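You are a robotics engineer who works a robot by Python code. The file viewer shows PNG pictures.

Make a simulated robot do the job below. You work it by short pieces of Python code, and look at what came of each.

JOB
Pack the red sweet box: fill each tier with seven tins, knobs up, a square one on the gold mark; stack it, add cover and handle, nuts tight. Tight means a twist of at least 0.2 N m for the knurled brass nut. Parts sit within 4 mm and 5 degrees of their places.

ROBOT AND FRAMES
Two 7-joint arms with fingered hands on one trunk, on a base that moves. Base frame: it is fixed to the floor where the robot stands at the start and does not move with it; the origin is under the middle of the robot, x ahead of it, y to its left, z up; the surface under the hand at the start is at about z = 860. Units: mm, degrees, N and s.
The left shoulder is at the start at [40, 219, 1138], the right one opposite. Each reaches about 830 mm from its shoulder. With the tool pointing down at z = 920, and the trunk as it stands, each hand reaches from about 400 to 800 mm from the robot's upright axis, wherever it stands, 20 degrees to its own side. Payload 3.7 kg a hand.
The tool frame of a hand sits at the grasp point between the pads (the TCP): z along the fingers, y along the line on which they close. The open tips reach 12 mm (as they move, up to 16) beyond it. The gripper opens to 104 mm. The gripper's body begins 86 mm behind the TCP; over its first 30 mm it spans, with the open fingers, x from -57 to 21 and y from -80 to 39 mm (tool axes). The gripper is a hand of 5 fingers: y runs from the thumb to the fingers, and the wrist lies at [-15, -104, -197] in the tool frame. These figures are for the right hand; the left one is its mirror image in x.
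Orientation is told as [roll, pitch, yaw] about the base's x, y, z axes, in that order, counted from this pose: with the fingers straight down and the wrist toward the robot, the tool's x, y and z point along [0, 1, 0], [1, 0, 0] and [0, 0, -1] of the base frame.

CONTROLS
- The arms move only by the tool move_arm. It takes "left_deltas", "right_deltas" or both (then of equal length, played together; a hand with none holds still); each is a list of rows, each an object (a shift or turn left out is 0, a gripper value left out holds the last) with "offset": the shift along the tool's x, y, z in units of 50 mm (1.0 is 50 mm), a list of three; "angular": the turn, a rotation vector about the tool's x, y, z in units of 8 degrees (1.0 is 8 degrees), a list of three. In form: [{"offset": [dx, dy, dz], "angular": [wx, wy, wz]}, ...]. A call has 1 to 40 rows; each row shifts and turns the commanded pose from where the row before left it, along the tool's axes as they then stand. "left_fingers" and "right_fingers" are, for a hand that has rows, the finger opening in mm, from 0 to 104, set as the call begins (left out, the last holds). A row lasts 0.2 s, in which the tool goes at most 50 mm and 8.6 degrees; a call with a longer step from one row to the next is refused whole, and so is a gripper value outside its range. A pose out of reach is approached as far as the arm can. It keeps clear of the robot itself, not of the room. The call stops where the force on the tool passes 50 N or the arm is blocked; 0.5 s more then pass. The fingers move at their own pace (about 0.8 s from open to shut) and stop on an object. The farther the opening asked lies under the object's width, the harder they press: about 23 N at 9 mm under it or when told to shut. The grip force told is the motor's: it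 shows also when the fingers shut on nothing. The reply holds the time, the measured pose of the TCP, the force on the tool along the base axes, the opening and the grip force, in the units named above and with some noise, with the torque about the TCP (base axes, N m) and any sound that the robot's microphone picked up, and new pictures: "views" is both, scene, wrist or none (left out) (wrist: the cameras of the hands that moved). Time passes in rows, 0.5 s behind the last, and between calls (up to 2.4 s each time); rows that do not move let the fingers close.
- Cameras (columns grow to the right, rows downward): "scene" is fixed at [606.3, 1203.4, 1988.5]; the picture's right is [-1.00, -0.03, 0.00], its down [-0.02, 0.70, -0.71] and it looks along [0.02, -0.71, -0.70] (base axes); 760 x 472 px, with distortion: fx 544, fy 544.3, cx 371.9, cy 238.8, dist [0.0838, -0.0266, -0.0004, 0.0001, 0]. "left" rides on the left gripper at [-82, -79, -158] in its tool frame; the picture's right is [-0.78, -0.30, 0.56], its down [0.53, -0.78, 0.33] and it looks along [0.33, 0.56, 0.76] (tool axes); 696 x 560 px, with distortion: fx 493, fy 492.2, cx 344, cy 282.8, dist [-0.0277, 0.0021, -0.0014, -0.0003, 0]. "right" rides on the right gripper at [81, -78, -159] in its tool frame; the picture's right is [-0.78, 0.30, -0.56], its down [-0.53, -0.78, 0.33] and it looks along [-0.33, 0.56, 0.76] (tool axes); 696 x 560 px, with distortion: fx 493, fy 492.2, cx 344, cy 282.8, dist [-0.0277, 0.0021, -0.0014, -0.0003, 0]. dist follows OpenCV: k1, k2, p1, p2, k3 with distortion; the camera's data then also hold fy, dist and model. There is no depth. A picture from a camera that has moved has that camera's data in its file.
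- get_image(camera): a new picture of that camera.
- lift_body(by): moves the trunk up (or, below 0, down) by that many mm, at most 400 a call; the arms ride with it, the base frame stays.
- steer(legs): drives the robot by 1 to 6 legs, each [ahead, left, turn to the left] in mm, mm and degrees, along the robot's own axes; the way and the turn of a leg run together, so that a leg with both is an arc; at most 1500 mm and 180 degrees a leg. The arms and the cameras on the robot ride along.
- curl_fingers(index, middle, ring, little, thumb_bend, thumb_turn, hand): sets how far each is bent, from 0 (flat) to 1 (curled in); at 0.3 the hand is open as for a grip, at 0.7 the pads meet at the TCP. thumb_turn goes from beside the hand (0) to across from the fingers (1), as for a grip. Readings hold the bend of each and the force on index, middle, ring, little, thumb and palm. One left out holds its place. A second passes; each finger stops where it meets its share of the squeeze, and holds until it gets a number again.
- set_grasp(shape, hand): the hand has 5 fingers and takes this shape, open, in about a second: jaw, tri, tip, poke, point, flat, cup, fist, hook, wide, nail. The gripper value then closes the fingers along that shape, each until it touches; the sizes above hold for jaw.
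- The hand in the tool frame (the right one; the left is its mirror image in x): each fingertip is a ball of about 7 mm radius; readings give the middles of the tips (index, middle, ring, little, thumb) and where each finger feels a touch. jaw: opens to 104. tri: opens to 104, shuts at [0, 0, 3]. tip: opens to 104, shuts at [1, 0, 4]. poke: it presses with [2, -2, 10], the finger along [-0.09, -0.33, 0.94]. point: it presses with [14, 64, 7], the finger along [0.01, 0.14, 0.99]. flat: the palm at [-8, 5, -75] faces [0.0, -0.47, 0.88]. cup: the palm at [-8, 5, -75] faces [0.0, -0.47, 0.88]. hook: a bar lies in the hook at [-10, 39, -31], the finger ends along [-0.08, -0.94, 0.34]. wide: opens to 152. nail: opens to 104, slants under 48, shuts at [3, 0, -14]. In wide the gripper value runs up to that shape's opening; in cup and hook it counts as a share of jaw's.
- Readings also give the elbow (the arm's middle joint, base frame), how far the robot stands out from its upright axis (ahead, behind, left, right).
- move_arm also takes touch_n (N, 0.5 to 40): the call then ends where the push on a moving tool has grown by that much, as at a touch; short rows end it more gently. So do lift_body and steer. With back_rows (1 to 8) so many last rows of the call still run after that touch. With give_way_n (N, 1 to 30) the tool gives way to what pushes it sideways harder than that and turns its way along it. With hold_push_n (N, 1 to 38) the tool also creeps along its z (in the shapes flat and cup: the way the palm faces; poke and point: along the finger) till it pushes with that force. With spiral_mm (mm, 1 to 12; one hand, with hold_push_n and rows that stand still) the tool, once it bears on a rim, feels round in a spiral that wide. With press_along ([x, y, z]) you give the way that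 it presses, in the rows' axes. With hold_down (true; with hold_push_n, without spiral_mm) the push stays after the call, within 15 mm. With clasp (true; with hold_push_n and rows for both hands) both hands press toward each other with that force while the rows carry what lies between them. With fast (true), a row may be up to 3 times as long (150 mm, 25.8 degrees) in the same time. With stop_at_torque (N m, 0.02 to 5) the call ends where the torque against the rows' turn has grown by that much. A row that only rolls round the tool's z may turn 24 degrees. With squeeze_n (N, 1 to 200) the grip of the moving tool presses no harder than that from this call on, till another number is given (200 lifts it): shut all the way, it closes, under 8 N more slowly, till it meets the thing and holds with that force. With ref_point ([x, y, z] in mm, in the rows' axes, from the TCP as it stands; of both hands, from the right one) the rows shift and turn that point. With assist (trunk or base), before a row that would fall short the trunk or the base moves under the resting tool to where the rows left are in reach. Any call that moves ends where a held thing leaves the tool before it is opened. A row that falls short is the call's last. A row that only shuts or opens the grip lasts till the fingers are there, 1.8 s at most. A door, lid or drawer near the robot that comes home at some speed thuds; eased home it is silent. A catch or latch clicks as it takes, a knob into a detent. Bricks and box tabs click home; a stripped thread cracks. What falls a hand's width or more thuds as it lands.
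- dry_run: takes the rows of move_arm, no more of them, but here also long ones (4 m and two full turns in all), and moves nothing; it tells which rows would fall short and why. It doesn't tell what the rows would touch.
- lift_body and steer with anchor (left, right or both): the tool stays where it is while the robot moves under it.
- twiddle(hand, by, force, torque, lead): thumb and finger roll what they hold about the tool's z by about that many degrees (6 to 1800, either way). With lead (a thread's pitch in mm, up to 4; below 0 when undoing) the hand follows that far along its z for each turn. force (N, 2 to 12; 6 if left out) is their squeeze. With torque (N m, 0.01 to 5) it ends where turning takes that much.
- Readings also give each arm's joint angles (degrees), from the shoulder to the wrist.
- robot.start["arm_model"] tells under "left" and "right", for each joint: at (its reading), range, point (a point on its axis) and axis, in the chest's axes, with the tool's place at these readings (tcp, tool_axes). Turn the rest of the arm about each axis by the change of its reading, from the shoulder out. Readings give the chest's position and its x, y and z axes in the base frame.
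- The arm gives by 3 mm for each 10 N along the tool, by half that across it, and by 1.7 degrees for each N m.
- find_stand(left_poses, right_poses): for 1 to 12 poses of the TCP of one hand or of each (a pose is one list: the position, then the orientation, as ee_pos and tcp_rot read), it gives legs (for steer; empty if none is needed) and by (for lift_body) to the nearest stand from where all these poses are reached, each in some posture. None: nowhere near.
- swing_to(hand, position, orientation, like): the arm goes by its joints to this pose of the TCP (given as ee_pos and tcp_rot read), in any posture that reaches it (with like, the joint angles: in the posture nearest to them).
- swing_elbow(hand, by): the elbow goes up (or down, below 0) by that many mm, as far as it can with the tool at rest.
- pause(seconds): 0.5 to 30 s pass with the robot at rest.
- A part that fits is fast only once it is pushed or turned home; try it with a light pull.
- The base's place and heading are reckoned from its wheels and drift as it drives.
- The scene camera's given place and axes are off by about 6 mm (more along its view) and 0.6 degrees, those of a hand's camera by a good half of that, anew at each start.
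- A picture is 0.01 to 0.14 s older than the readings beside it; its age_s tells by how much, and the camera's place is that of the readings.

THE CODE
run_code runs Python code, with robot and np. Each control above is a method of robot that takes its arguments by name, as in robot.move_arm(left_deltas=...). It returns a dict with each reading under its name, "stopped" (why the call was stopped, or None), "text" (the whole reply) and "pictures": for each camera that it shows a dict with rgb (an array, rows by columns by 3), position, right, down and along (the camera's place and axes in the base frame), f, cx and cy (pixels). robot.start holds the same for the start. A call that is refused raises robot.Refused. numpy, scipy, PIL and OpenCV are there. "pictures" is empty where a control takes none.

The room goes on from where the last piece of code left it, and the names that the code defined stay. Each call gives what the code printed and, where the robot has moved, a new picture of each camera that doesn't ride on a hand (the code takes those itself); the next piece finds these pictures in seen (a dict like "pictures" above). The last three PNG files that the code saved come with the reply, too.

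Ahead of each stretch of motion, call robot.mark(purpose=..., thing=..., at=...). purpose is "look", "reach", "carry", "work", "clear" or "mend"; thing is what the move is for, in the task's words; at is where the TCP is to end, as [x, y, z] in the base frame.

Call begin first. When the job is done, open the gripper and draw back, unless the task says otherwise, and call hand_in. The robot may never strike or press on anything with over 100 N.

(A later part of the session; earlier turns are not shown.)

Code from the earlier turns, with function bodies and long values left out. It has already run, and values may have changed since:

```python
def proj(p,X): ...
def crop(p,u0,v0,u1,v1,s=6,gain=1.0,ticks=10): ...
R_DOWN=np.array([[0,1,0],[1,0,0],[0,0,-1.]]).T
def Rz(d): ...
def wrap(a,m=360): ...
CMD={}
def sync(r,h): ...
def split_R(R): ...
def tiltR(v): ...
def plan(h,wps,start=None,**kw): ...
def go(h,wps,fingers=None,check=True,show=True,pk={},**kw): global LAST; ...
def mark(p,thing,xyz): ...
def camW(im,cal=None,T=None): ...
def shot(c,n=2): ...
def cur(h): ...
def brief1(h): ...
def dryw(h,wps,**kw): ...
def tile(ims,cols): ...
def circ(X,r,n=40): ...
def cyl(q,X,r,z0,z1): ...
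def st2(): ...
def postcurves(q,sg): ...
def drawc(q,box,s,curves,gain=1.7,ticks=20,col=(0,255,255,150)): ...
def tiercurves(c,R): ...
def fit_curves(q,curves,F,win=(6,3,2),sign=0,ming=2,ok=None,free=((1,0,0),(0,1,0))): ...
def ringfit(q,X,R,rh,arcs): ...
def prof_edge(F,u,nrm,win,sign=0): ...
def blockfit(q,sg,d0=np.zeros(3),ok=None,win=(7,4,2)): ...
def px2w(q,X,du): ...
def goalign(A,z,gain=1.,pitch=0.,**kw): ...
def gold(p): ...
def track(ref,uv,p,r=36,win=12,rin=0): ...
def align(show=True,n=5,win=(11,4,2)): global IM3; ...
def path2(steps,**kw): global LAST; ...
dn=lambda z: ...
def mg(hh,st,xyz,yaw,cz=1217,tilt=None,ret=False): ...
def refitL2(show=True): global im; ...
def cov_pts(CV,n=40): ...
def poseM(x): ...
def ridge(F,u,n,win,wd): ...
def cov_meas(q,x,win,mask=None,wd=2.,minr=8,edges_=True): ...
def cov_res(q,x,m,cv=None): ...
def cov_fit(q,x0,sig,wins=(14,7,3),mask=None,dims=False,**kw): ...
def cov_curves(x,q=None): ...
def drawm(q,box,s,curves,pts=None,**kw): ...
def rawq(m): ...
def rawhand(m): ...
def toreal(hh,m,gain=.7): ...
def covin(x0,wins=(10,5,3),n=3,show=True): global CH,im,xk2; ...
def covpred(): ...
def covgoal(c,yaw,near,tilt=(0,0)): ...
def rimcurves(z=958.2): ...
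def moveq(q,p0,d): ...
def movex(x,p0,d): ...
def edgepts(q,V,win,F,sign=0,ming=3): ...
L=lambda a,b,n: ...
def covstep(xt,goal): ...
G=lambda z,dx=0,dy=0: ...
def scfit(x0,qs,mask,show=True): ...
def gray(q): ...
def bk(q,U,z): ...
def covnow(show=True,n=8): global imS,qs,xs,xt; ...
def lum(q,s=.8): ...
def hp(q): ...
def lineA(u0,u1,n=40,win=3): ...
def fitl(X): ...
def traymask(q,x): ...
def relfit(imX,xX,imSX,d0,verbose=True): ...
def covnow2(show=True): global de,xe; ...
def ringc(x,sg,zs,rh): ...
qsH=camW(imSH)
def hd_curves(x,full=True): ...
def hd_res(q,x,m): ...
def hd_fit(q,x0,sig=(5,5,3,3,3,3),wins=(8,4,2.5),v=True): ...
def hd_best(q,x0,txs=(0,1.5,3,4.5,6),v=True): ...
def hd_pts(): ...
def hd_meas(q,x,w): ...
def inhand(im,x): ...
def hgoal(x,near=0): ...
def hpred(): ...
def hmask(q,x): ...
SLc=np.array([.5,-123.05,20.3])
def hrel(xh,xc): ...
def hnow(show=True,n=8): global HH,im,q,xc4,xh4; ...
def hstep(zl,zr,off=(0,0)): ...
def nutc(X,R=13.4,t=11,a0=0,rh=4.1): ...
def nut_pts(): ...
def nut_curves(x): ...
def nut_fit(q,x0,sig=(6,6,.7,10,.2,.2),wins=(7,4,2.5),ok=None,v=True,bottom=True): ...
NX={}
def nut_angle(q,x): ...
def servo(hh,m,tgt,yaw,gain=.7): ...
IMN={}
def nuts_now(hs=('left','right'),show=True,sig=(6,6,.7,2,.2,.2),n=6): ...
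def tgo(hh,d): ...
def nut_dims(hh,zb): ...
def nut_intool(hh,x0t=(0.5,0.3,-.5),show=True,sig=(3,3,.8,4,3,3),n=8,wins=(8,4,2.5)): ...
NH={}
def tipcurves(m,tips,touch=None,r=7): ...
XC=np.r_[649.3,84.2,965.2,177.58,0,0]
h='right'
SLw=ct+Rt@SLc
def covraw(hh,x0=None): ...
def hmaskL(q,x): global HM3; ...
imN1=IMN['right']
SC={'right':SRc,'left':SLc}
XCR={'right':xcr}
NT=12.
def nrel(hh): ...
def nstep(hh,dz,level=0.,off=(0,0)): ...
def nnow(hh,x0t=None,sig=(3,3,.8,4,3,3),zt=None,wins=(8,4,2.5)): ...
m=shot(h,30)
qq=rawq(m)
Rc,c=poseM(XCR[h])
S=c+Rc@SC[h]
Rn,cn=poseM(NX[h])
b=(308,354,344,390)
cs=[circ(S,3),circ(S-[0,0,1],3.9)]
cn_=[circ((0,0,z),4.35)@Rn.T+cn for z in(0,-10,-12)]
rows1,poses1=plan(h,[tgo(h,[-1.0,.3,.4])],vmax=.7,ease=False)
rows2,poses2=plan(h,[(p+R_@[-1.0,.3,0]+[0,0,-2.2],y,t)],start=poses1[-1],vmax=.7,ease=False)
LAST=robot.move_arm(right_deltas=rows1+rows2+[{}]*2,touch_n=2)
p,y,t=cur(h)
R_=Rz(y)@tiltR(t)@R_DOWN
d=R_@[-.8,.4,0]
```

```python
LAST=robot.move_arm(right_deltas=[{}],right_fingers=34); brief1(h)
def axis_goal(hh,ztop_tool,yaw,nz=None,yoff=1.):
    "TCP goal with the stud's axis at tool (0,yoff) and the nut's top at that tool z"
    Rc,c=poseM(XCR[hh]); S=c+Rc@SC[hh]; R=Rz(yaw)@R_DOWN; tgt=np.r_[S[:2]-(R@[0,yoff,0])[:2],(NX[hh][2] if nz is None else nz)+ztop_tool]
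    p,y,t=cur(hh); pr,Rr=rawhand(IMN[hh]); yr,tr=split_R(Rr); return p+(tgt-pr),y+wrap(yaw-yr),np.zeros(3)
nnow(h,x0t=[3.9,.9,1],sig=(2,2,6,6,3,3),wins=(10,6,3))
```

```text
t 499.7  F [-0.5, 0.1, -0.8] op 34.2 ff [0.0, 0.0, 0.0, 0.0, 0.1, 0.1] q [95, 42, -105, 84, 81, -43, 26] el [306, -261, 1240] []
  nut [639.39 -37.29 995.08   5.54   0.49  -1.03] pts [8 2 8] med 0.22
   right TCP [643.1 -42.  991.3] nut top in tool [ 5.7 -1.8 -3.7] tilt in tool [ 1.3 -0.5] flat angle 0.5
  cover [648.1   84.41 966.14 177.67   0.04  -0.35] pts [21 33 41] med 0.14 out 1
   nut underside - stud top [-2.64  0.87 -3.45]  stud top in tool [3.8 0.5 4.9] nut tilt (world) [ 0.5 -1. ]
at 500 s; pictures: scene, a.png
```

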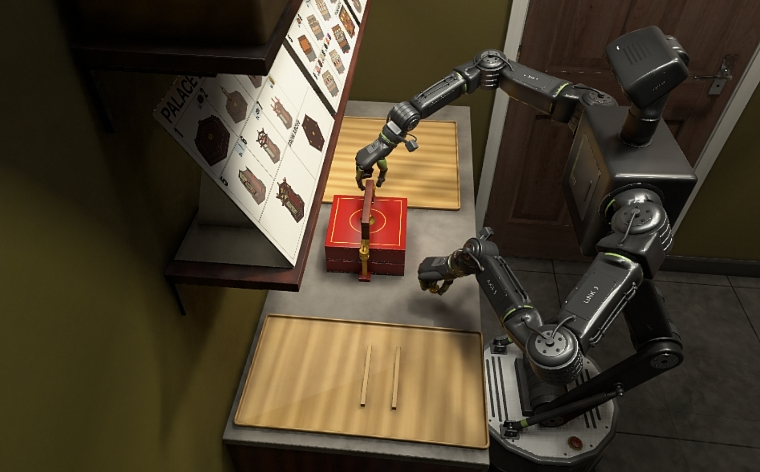

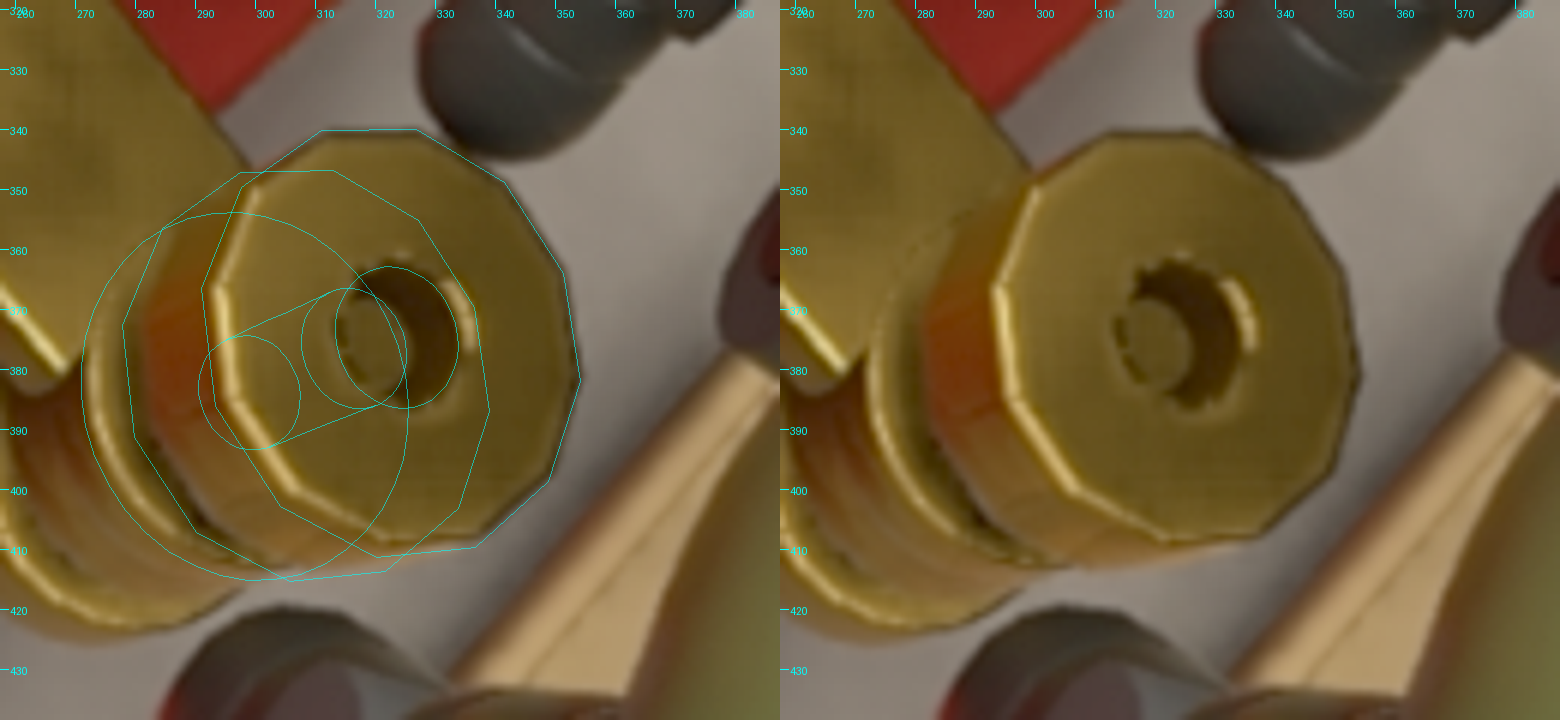

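```python
def nut_onstud(hh,dz0,show=True,n=8,wins=(6,3,2.5),newpic=True):
    "the nut is on the stud: fit its height and angle"
    if newpic: IMN[hh]=shot(hh,n); XCR[hh],_=covraw(hh,XCR.get(hh))
    m=IMN[hh]; qq=rawq(m); p,R=rawhand(m); Rc,c=poseM(XCR[hh]); S=c+Rc@SC[hh]; best=None
    for dz in(dz0-3,dz0,dz0+3):
        x0=np.r_[S[:2],S[2]+dz+NT,0,0,0]
        x,u=nut_fit(qq,x0,sig=(.25,.25,4,.01,.3,.3),wins=wins,v=False,ok=lambda u,P,K:(K==2)|((P@R)[:,1]>-9)); x[3]=nut_angle(qq,x)[0]; Rt=Rz(x[3]).T@R
        x0[2:4]=x[2:4]; x,u=nut_fit(qq,x0,sig=(.25,.25,3,4,.3,.3),wins=(2.5,2),v=False,ok=lambda u,P,K:(K==2)|((P@Rt)[:,1]>-9))
        if best is None or len(u)>len(best[1]): best=(x,u)
    x,u=best; NX[hh]=x; d=x[2]-NT-S[2]
    print('   nut underside - stud top',round(d,2),'angle',round(x[3],1),'pts',len(u),' axis in tool',(R.T@(np.r_[S[:2],x[2]]-p)).round(1),'hand yaw, tilt',np.round(split_R(R)[0],1),split_R(R)[1].round(1))
    if show:
        u0=proj(qq,x[None,:3])[0].astype(int); b=(u0[0]-65,u0[1]-55,u0[0]+65,u0[1]+65)
        tile([drawc(qq,b,6,[circ(S,3),circ(S-[0,0,15.3],12.55)]+nut_curves(x),ticks=10,gain=1.6),crop(qq,*b,6,1.6,ticks=10)],2).save('/tmp/a.png')
    return d
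d0=nut_onstud(h,-6.2,newpic=False,show=False)
mark('work','knurled brass nut',[643.5,-38.3,981])
r=go(h,[axis_goal(h,-1.5,20,yoff=.9)],pk=dict(vmax=2.5,wmax=1.2),show=False); brief1(h)
d0=nut_onstud(h,d0)
```

```text
nut underside - stud top -6.66 angle 5.8 pts 52  axis in tool [ 4.   0.6 -0.5] hand yaw, tilt 20.0 [ 1.5 -0.7 -0. ]
 t 500.6  F [0.6, 0.4, -0.2] op 34.9 ff [0.0, 0.0, 0.0, 0.1, 0.0, 0.0] q [96, 42, -106, 84, 79, -44, 28] el [310, -258, 1245] []
  cover [648.18  83.4  964.9  177.64   0.12  -0.37] pts [19 37 40] med 0.18 out 0
   nut underside - stud top -6.66 angle 3.3 pts 49  axis in tool [-0.8  1.3 -1.4] hand yaw, tilt 20.0 [ 0.3 -0.1 -0. ]
at 501 s; pictures: scene, a.png
```

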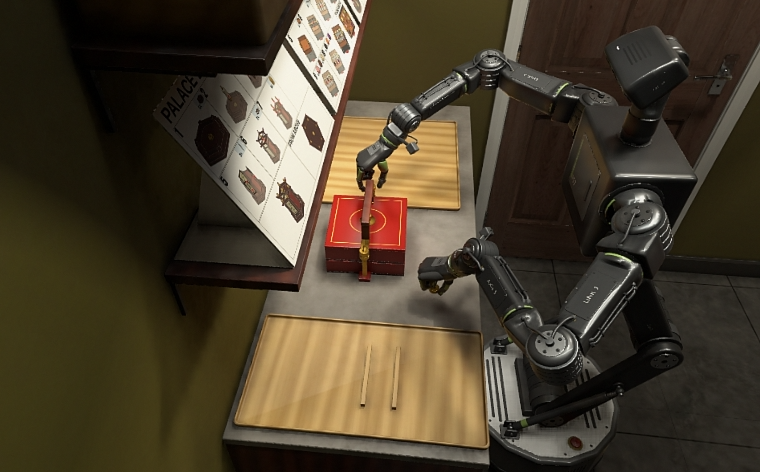

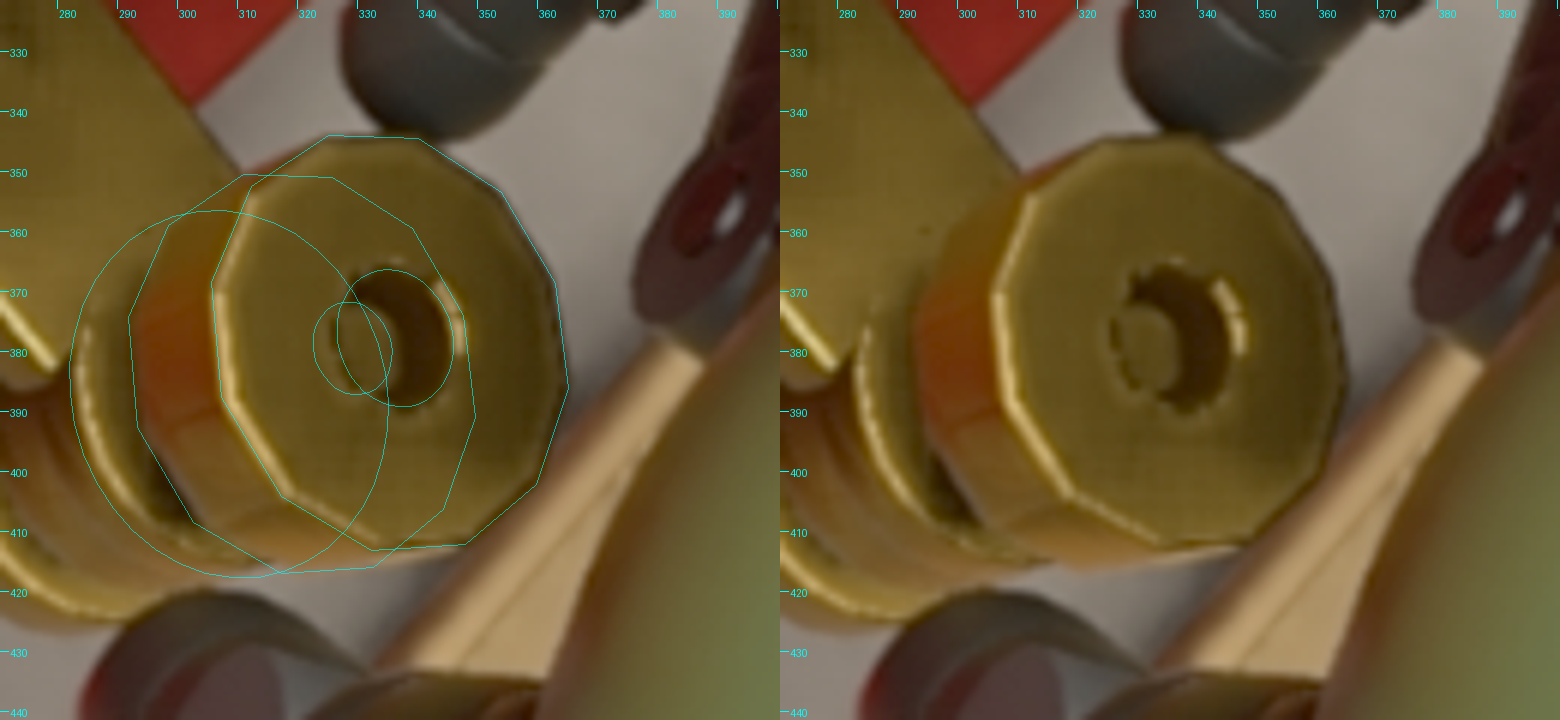

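```python
LAST=robot.twiddle(hand='right',by=360,force=6,torque=0.1,lead=1.25); sync(LAST,h); print(LAST['text'][:700]); brief1(h); print(LAST['right_fingertips'],LAST.get('right_touch'))
d1=nut_onstud(h,d0-1.2)
```

```text
clock: 523.3
left_ee_pos: [491.3, 269.2, 906.8]
left_tcp_rot: [-0.1, 0.1, -28.8]
left_force: [-0.6, -0.4, 0.2]
left_mean force: [0.04, -0.18, -0.37]
left_moment: [0.03, -0.02, -0.02]
left_opening: 23.8
left_grasp_force: 8.2
left_shape: tip
left_bend: [0.62, 1.0, 1.0, 1.0, 0.61, 1.0]
left_finger forces: [6.6, 0.0, 0.1, 0.1, 6.6, 0.0]
left_fingertips: [[-0.2, 17.0, 2.8], [8.4, -2.3, -58.8], [25.0, -3.6, -64.8], [36.9, -4.8, -71.0], [-0.2, -18.2, 2.6]]
left_touch: [[-1.1, 12.7, 3.2], -, -, -, [0.1, -12.6, 1.9]]
left_joint angles: [60.8, 51.1, -81.2, 123.5, 38.5, -63.1, 52.7]
left_elbow: [305.0, 606.5, 1122.0]
right_ee_pos: [657.3, -47.7, 988.1]
right_tcp_rot: [0.3, 0.0, 19.3]
right_force: [0.0,
 t 523.3  F [0.0, 0.2, 0.6] op 23.7 ff [0.1, 0.0, 0.0, 0.0, 0.1, 0.0] q [96, 42, -106, 84, 79, -44, 28] el [311, -259, 1246] []
[[9.7, 20.3, 4.1], [-8.4, -3.4, -46.9], [-25.4, -7.0, -54.6], [-35.9, -7.0, -61.6], [-9.7, -20.8, 4.1]] None
  cover [648.66  83.03 965.54 177.62   0.14  -0.31] pts [20 37 40] med 0.15 out 0
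   nut underside - stud top -8.22 angle -4.4 pts 48  axis in tool [-0.9  1.5 -1. ] hand yaw, tilt 20.0 [ 0.3 -0.1 -0. ]
at 524 s; pictures: scene, a.png
```

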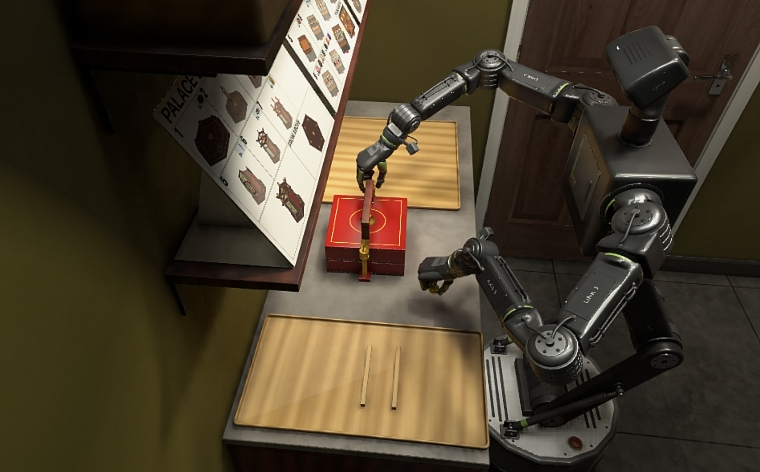

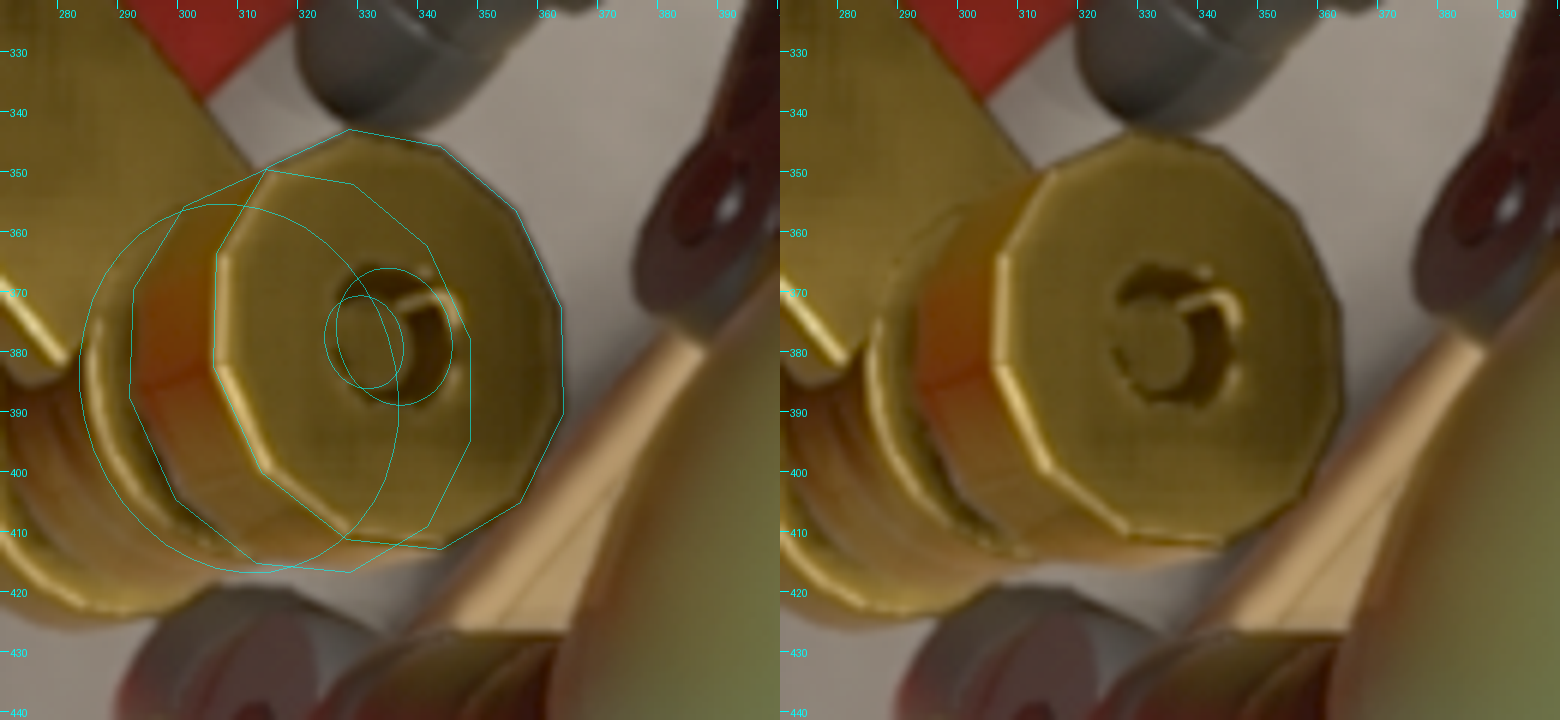

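```python
print([ (k,v) for k,v in LAST.items() if not k.startswith('left') and not k.startswith('right_') and k not in('text','pictures')]); print(LAST['text'][-700:])
```

```text
[('stopped', None), ('clock', 523.3), ('trunk travel left (down, up)', [-462.0, 10.0]), ('robot x, y, heading', [54.6, 166.3, -2.3]), ('stands out', [660.0, 296.0, 520.0, 490.0]), ('chest position', [58.3, 164.6, 1224.0]), ('chest axes', [[0.999, -0.0454, -0.0029], [0.0454, 0.999, 0.0], [0.0029, -0.0002, 1.0]]), ('fingers rolled', 361.0), ('strokes', 10)]
t_moment: [-0.03, -0.02, 0.02]
right_opening: 23.7
right_grasp_force: 0.1
right_shape: tip
right_bend: [0.58, 0.93, 0.95, 0.96, 0.66, 1.0]
right_finger forces: [0.1, 0.0, 0.0, 0.0, 0.1, 0.0]
right_fingertips: [[9.7, 20.3, 4.1], [-8.4, -3.4, -46.9], [-25.4, -7.0, -54.6], [-35.9, -7.0, -61.6], [-9.7, -20.8, 4.1]]
right_joint angles: [95.5, 41.7, -105.5, 84.5, 78.6, -44.2, 28.2]
right_elbow: [325.9, -264.5, 1245.7]
trunk travel left (down, up): [-462.0, 10.0]
robot x, y, heading: [54.6, 166.3, -2.3]
stands out: [660.0, 296.0, 520.0, 490.0]
chest position: [58.3, 164.6, 1224.0]
chest axes: [[0.999, -0.0454, -0.0029], [0.0454, 0.999, 0.0], [0.0029, -0.0002, 1.0]]
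fingers rolled: 361.0
strokes: 10
at 524 s; pictures: none, as the robot has not moved
```

```python
def tw(hh,by,lead,torque=.1,force=6):
    global LAST
    LAST=robot.twiddle(hand=hh,by=by,force=force,torque=torque,lead=lead); sync(LAST,hh); brief1(hh)
    print([ (k,v) for k,v in LAST.items() if not k.startswith('left') and not k.startswith('right') and k not in('text','pictures','chest axes','chest position','stands out','robot x, y, heading','trunk travel left (down, up)')],LAST[hh+'_moment'],LAST[hh+'_fingertips'][0],LAST[hh+'_fingertips'][4])
tw(h,1080,1.3)
d2=nut_onstud(h,d1-4.2)
```

```text
t 590.4 STOP the twist at the wrist rose to the torque asked for F [0.7, -0.1, 0.0] op 41.8 ff [0.0, 0.1, 0.0, 0.0, 0.0, 0.1] q [95, 42, -105, 85, 76, -45, 31] el [312, -255, 1243] []
[('stopped', 'the twist at the wrist rose to the torque asked for'), ('clock', 590.4), ('fingers rolled', 1063.0), ('strokes', 28)] [0.0, -0.01, 0.02] [0.4, 27.8, 4.1] [0.4, -29.0, 2.8]
  cover [647.65  84.71 967.94 177.64  -1.61  -0.41] pts [20 28 39] med 0.24 out 0
   nut underside - stud top -11.64 angle 11.0 pts 52  axis in tool [-1.5  0.6 -0.8] hand yaw, tilt 18.8 [ 0.1 -0.  -0. ]
at 590 s; pictures: scene, a.png
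```

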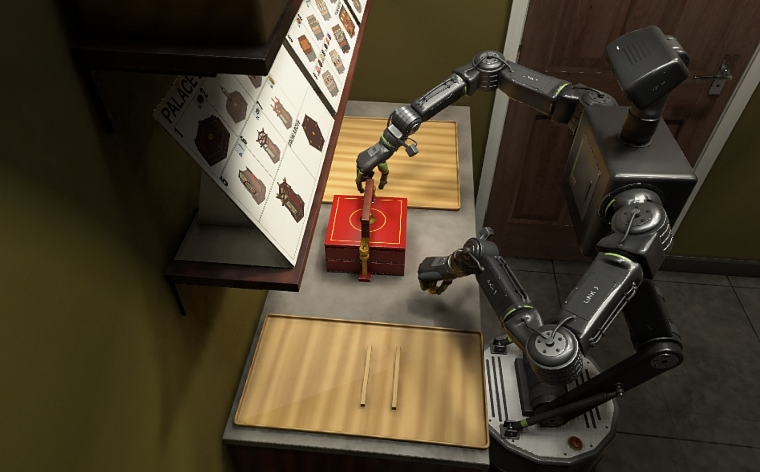

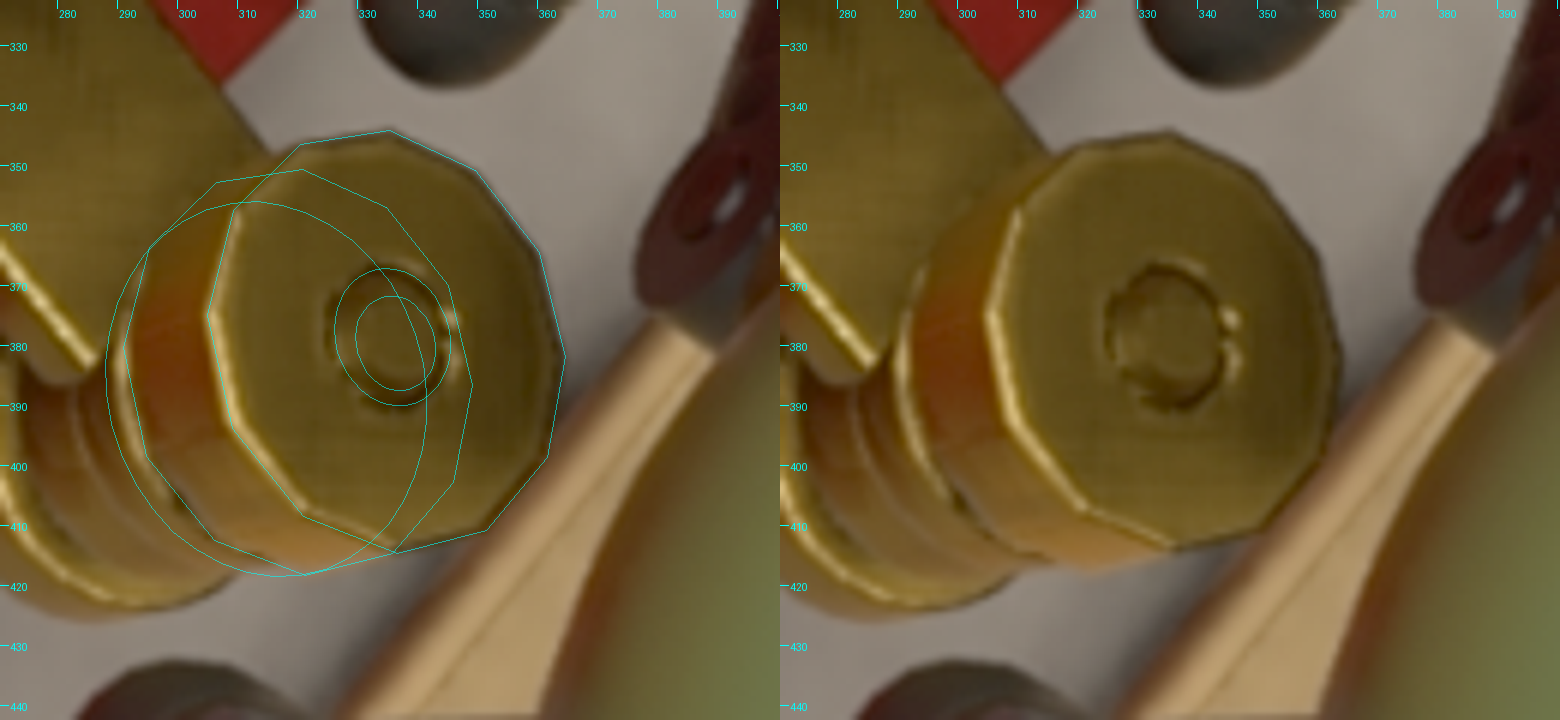

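```python
imSN=shot('scene',12); qsN=camW(imSN); imLN=shot('left',10); qLN=rawq(imLN)
tile([crop(qsH,315,170,420,290,6,1.4,ticks=10),crop(qsN,315,170,420,290,6,1.4,ticks=10)],2).save('/tmp/a.png')
tile([crop(rawq(IMN['left']),80,0,400,200,4,1.6,ticks=20),crop(qLN,80,0,400,200,4,1.6,ticks=20)],1).save('/tmp/b.png')
m=shot('right',20); crop(rawq(m),170,280,400,470,6,1.7,ticks=10).save('/tmp/c.png')
```

```text
at 590 s; pictures: a.png, b.png, c.png
```

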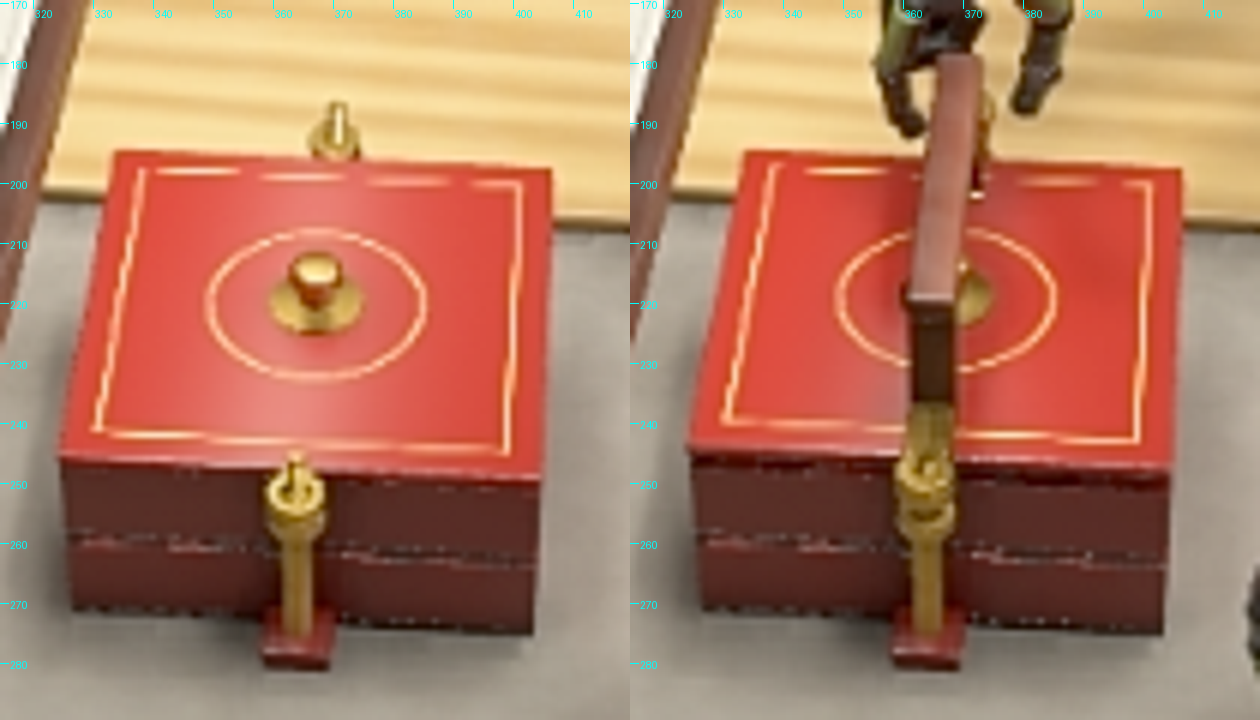

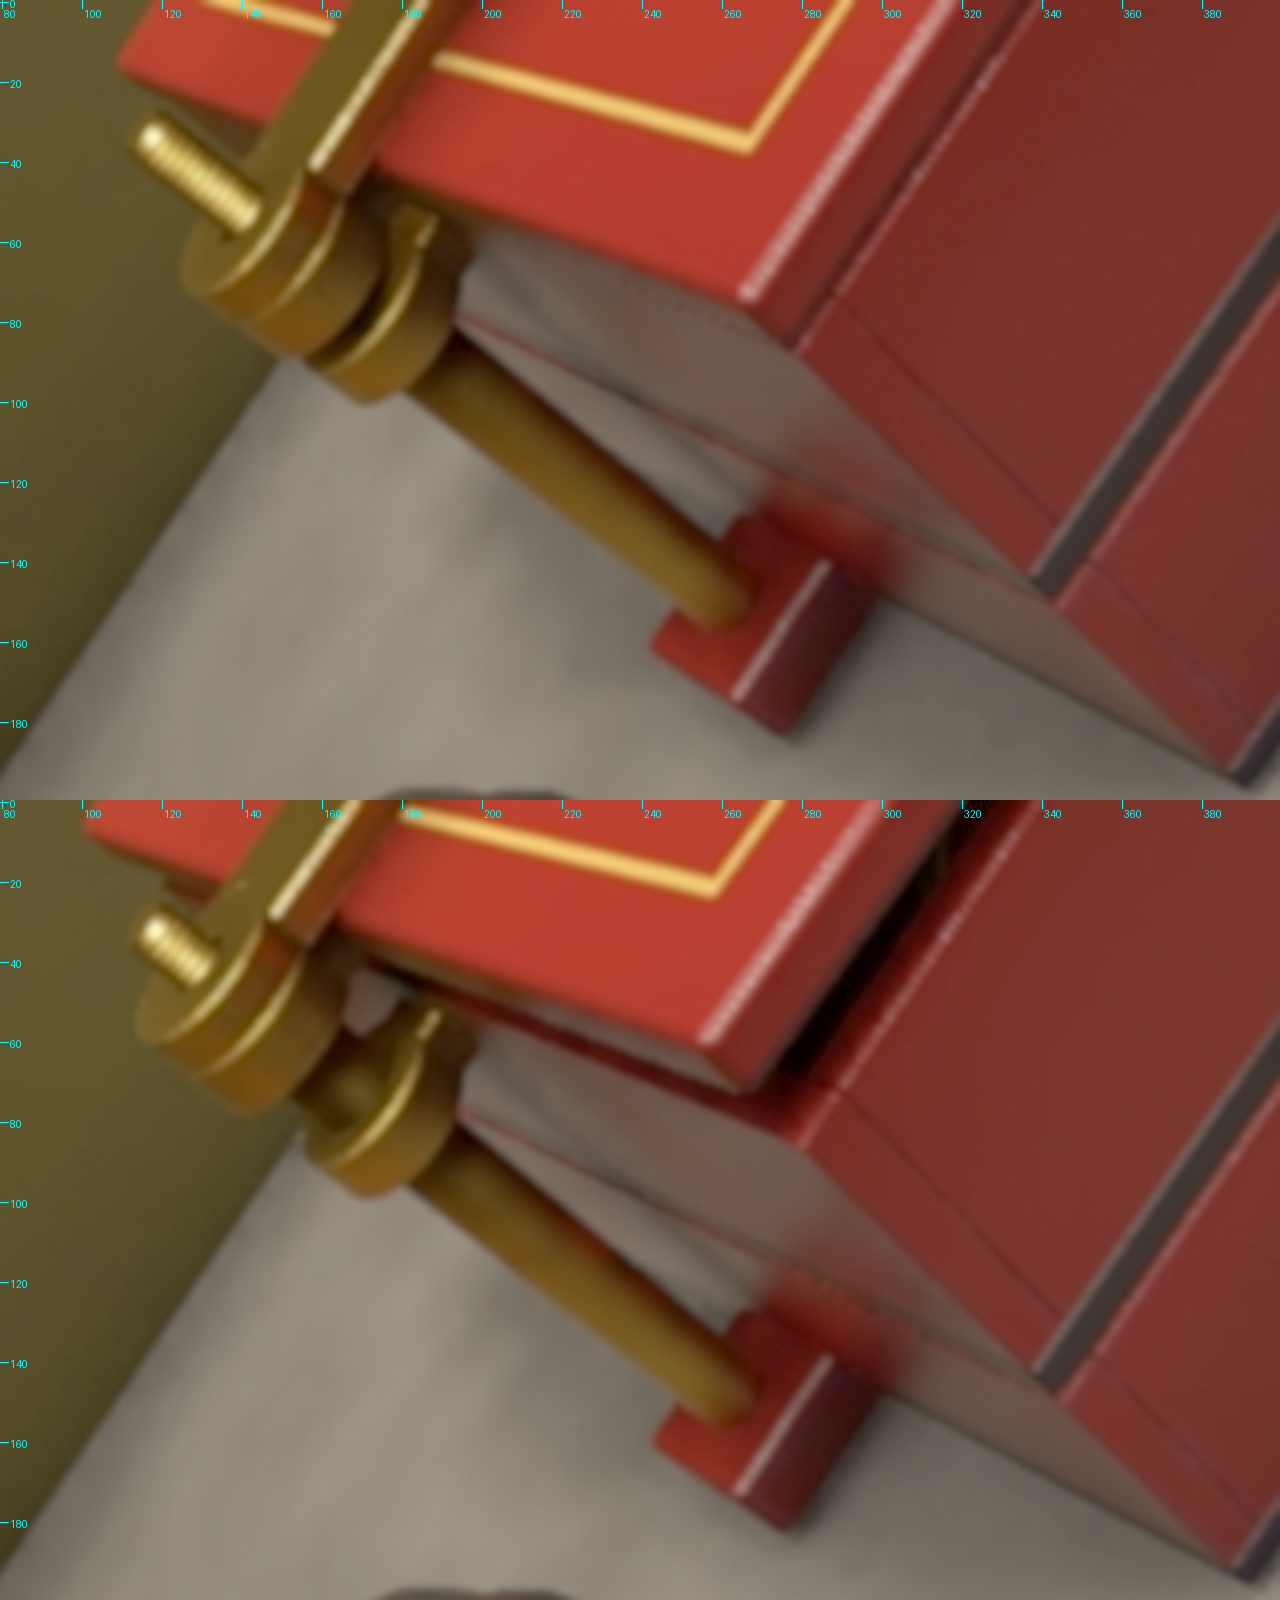

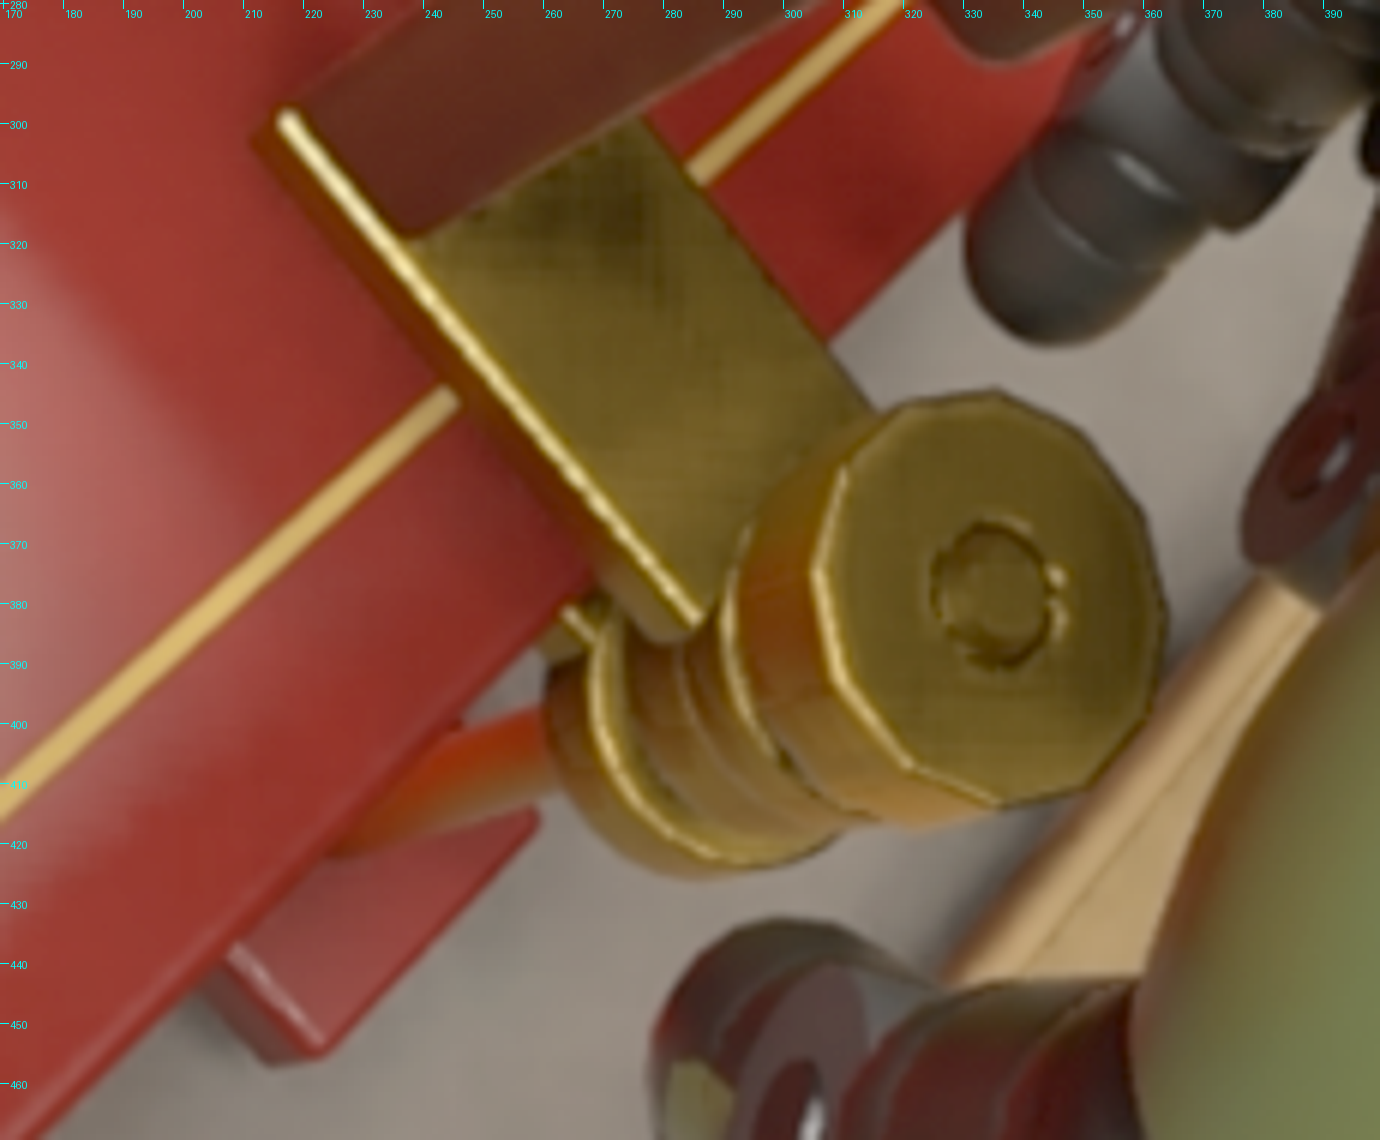

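```python
mark('mend','knurled brass nut',[643.5,-38.3,984])
LAST=robot.twiddle(hand='right',by=-130,force=9); sync(LAST,h); brief1(h); print(LAST['fingers rolled'],LAST['strokes'])
d3=nut_onstud(h,-12)
imLN=shot('left',10); qLN=rawq(imLN); crop(qLN,80,0,400,200,4,1.6,ticks=20).save('/tmp/b.png')
```

```text
t 603.8  F [-0.3, -0.4, 0.6] op 29.2 ff [0.0, 0.0, 0.0, 0.0, 0.0, 0.0] q [95, 42, -105, 85, 76, -45, 30] el [312, -255, 1243] []
-130.0 5
  cover [648.03  84.86 965.84 177.61  -0.05  -0.32] pts [20 30 41] med 0.15 out 1
   nut underside - stud top -11.07 angle -6.6 pts 52  axis in tool [-0.9  1.3 -1.5] hand yaw, tilt 18.9 [ 0.1 -0.1 -0. ]
at 604 s; pictures: scene, a.png, b.png
```

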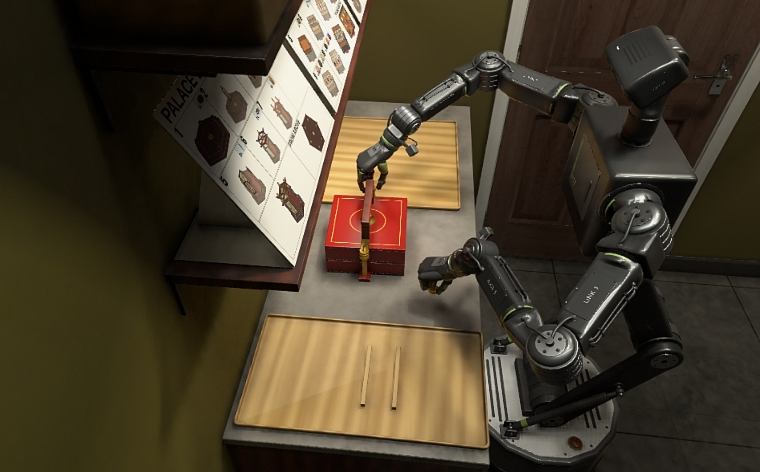

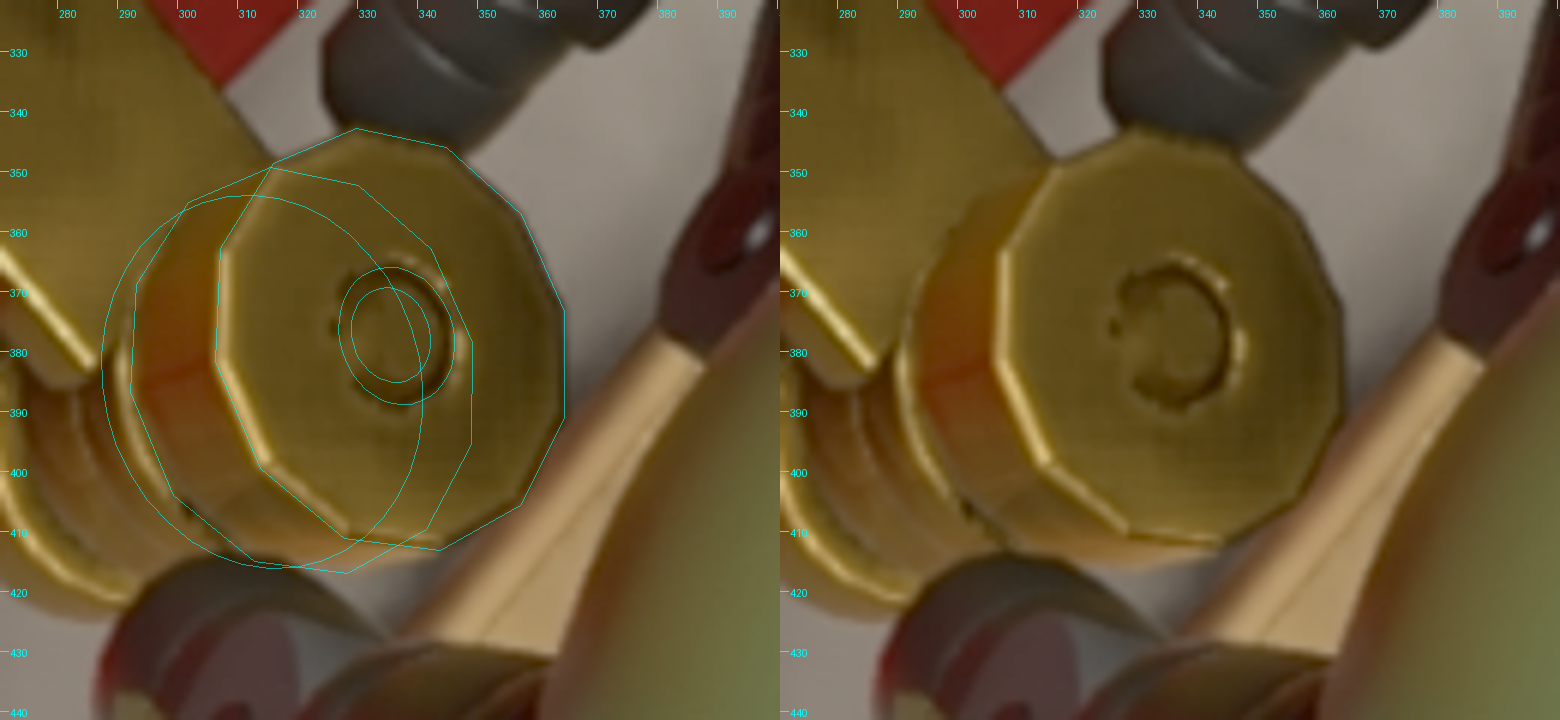

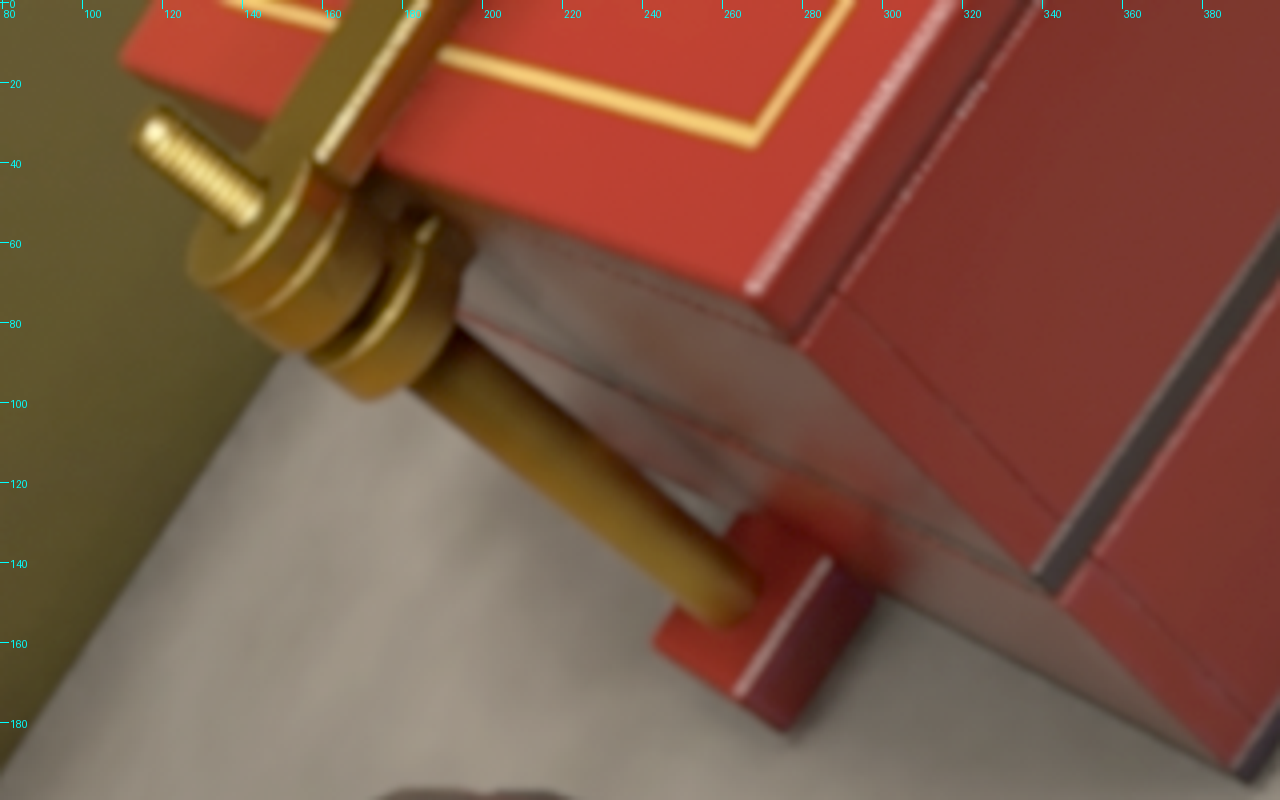

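```python
h='left'; YL=-4.; Rr=Rz(YL)@R_DOWN; gL=np.r_[SLw[:2]-(Rr@[-1.7,.6,0])[:2],1022.5]
mark('carry','knurled brass nut',gL-[0,0,30])
p,y,t=cur(h); W=[(p+[18,-8,85],y+6),([585,222,1026],YL),(gL,YL)]
dryw(h,W+[(gL-[0,0,40],YL),(gL-[0,0,40],-40)],vmax=30)
r=go(h,W,pk=dict(vmax=26,rad=40),show=False); st2(); brief1(h)
NH['left']=(np.array([-1.7,.6,-1.6]),None); XCR['left']=XC.copy()
nnow(h); q=rawq(IMN[h]); Rc,c=poseM(XCR[h])
drawc(q,(0,0,696,560),2,cov_curves(XCR[h])+cyl(q,c+Rc@SLc,3.9,970,985.5),ticks=50,gain=1.3).save('/tmp/b.png')
```

```text
15 every row is in reach | left fingertips at the last pose, as now bent (base frame): [[684.0, 192.0, 980.0], [676.0, 209.0, 1042.0], [686.0, 223.0, 1048.0], [693.0, 233.0, 1054.0], [662.0, 211.0, 981.0]]
t 607.1 stopped None []
  left F [-0.7, 0.3, -0.3] M [0.03, 0.0, -0.03] op 18.1 grip 8.4 ff [5.8, 0.0, 0.0, 0.1, 5.8, 0.0] tips [-0.4, 15.5, 3.1] [-0.2, -14.0, 2.4] touch [[-0.6, 13.3, 2.8], None, None, None, [0.4, -12.0, 2.6]]
  right F [0.0, 0.7, -0.3] M [-0.02, 0.02, 0.05] op 29.2 grip 0.0 ff [0.0, 0.0, 0.0, 0.1, 0.0, 0.1] tips [-0.6, 21.6, 3.5] [0.1, -22.2, 2.1] touch None
 t 607.1  F [-0.7, 0.3, -0.3] op 18.1 ff [5.8, 0.0, 0.0, 0.1, 5.8, 0.0] q [79, 22, -74, 82, 47, -79, 57] el [387, 476, 1176] []
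  nut [ 651.09  207.36 1024.66  -17.67    8.11    2.07] pts [22  0 22] med 0.37
   left TCP [ 650.9  209.4 1022.8] nut top in tool [-2.   0.3 -1.9] tilt in tool [-8.3  0.2] flat angle 1.2
  cover [647.42  82.54 964.34 177.61  -0.42   0.08] pts [20 18 13] med 0.21 out 0
   nut underside - stud top [-0.83  3.75 27.25]  stud top in tool [-3.9  1.3 37.3] nut tilt (world) [8.1 2.1]
at 607 s; pictures: scene, a.png, b.png
```

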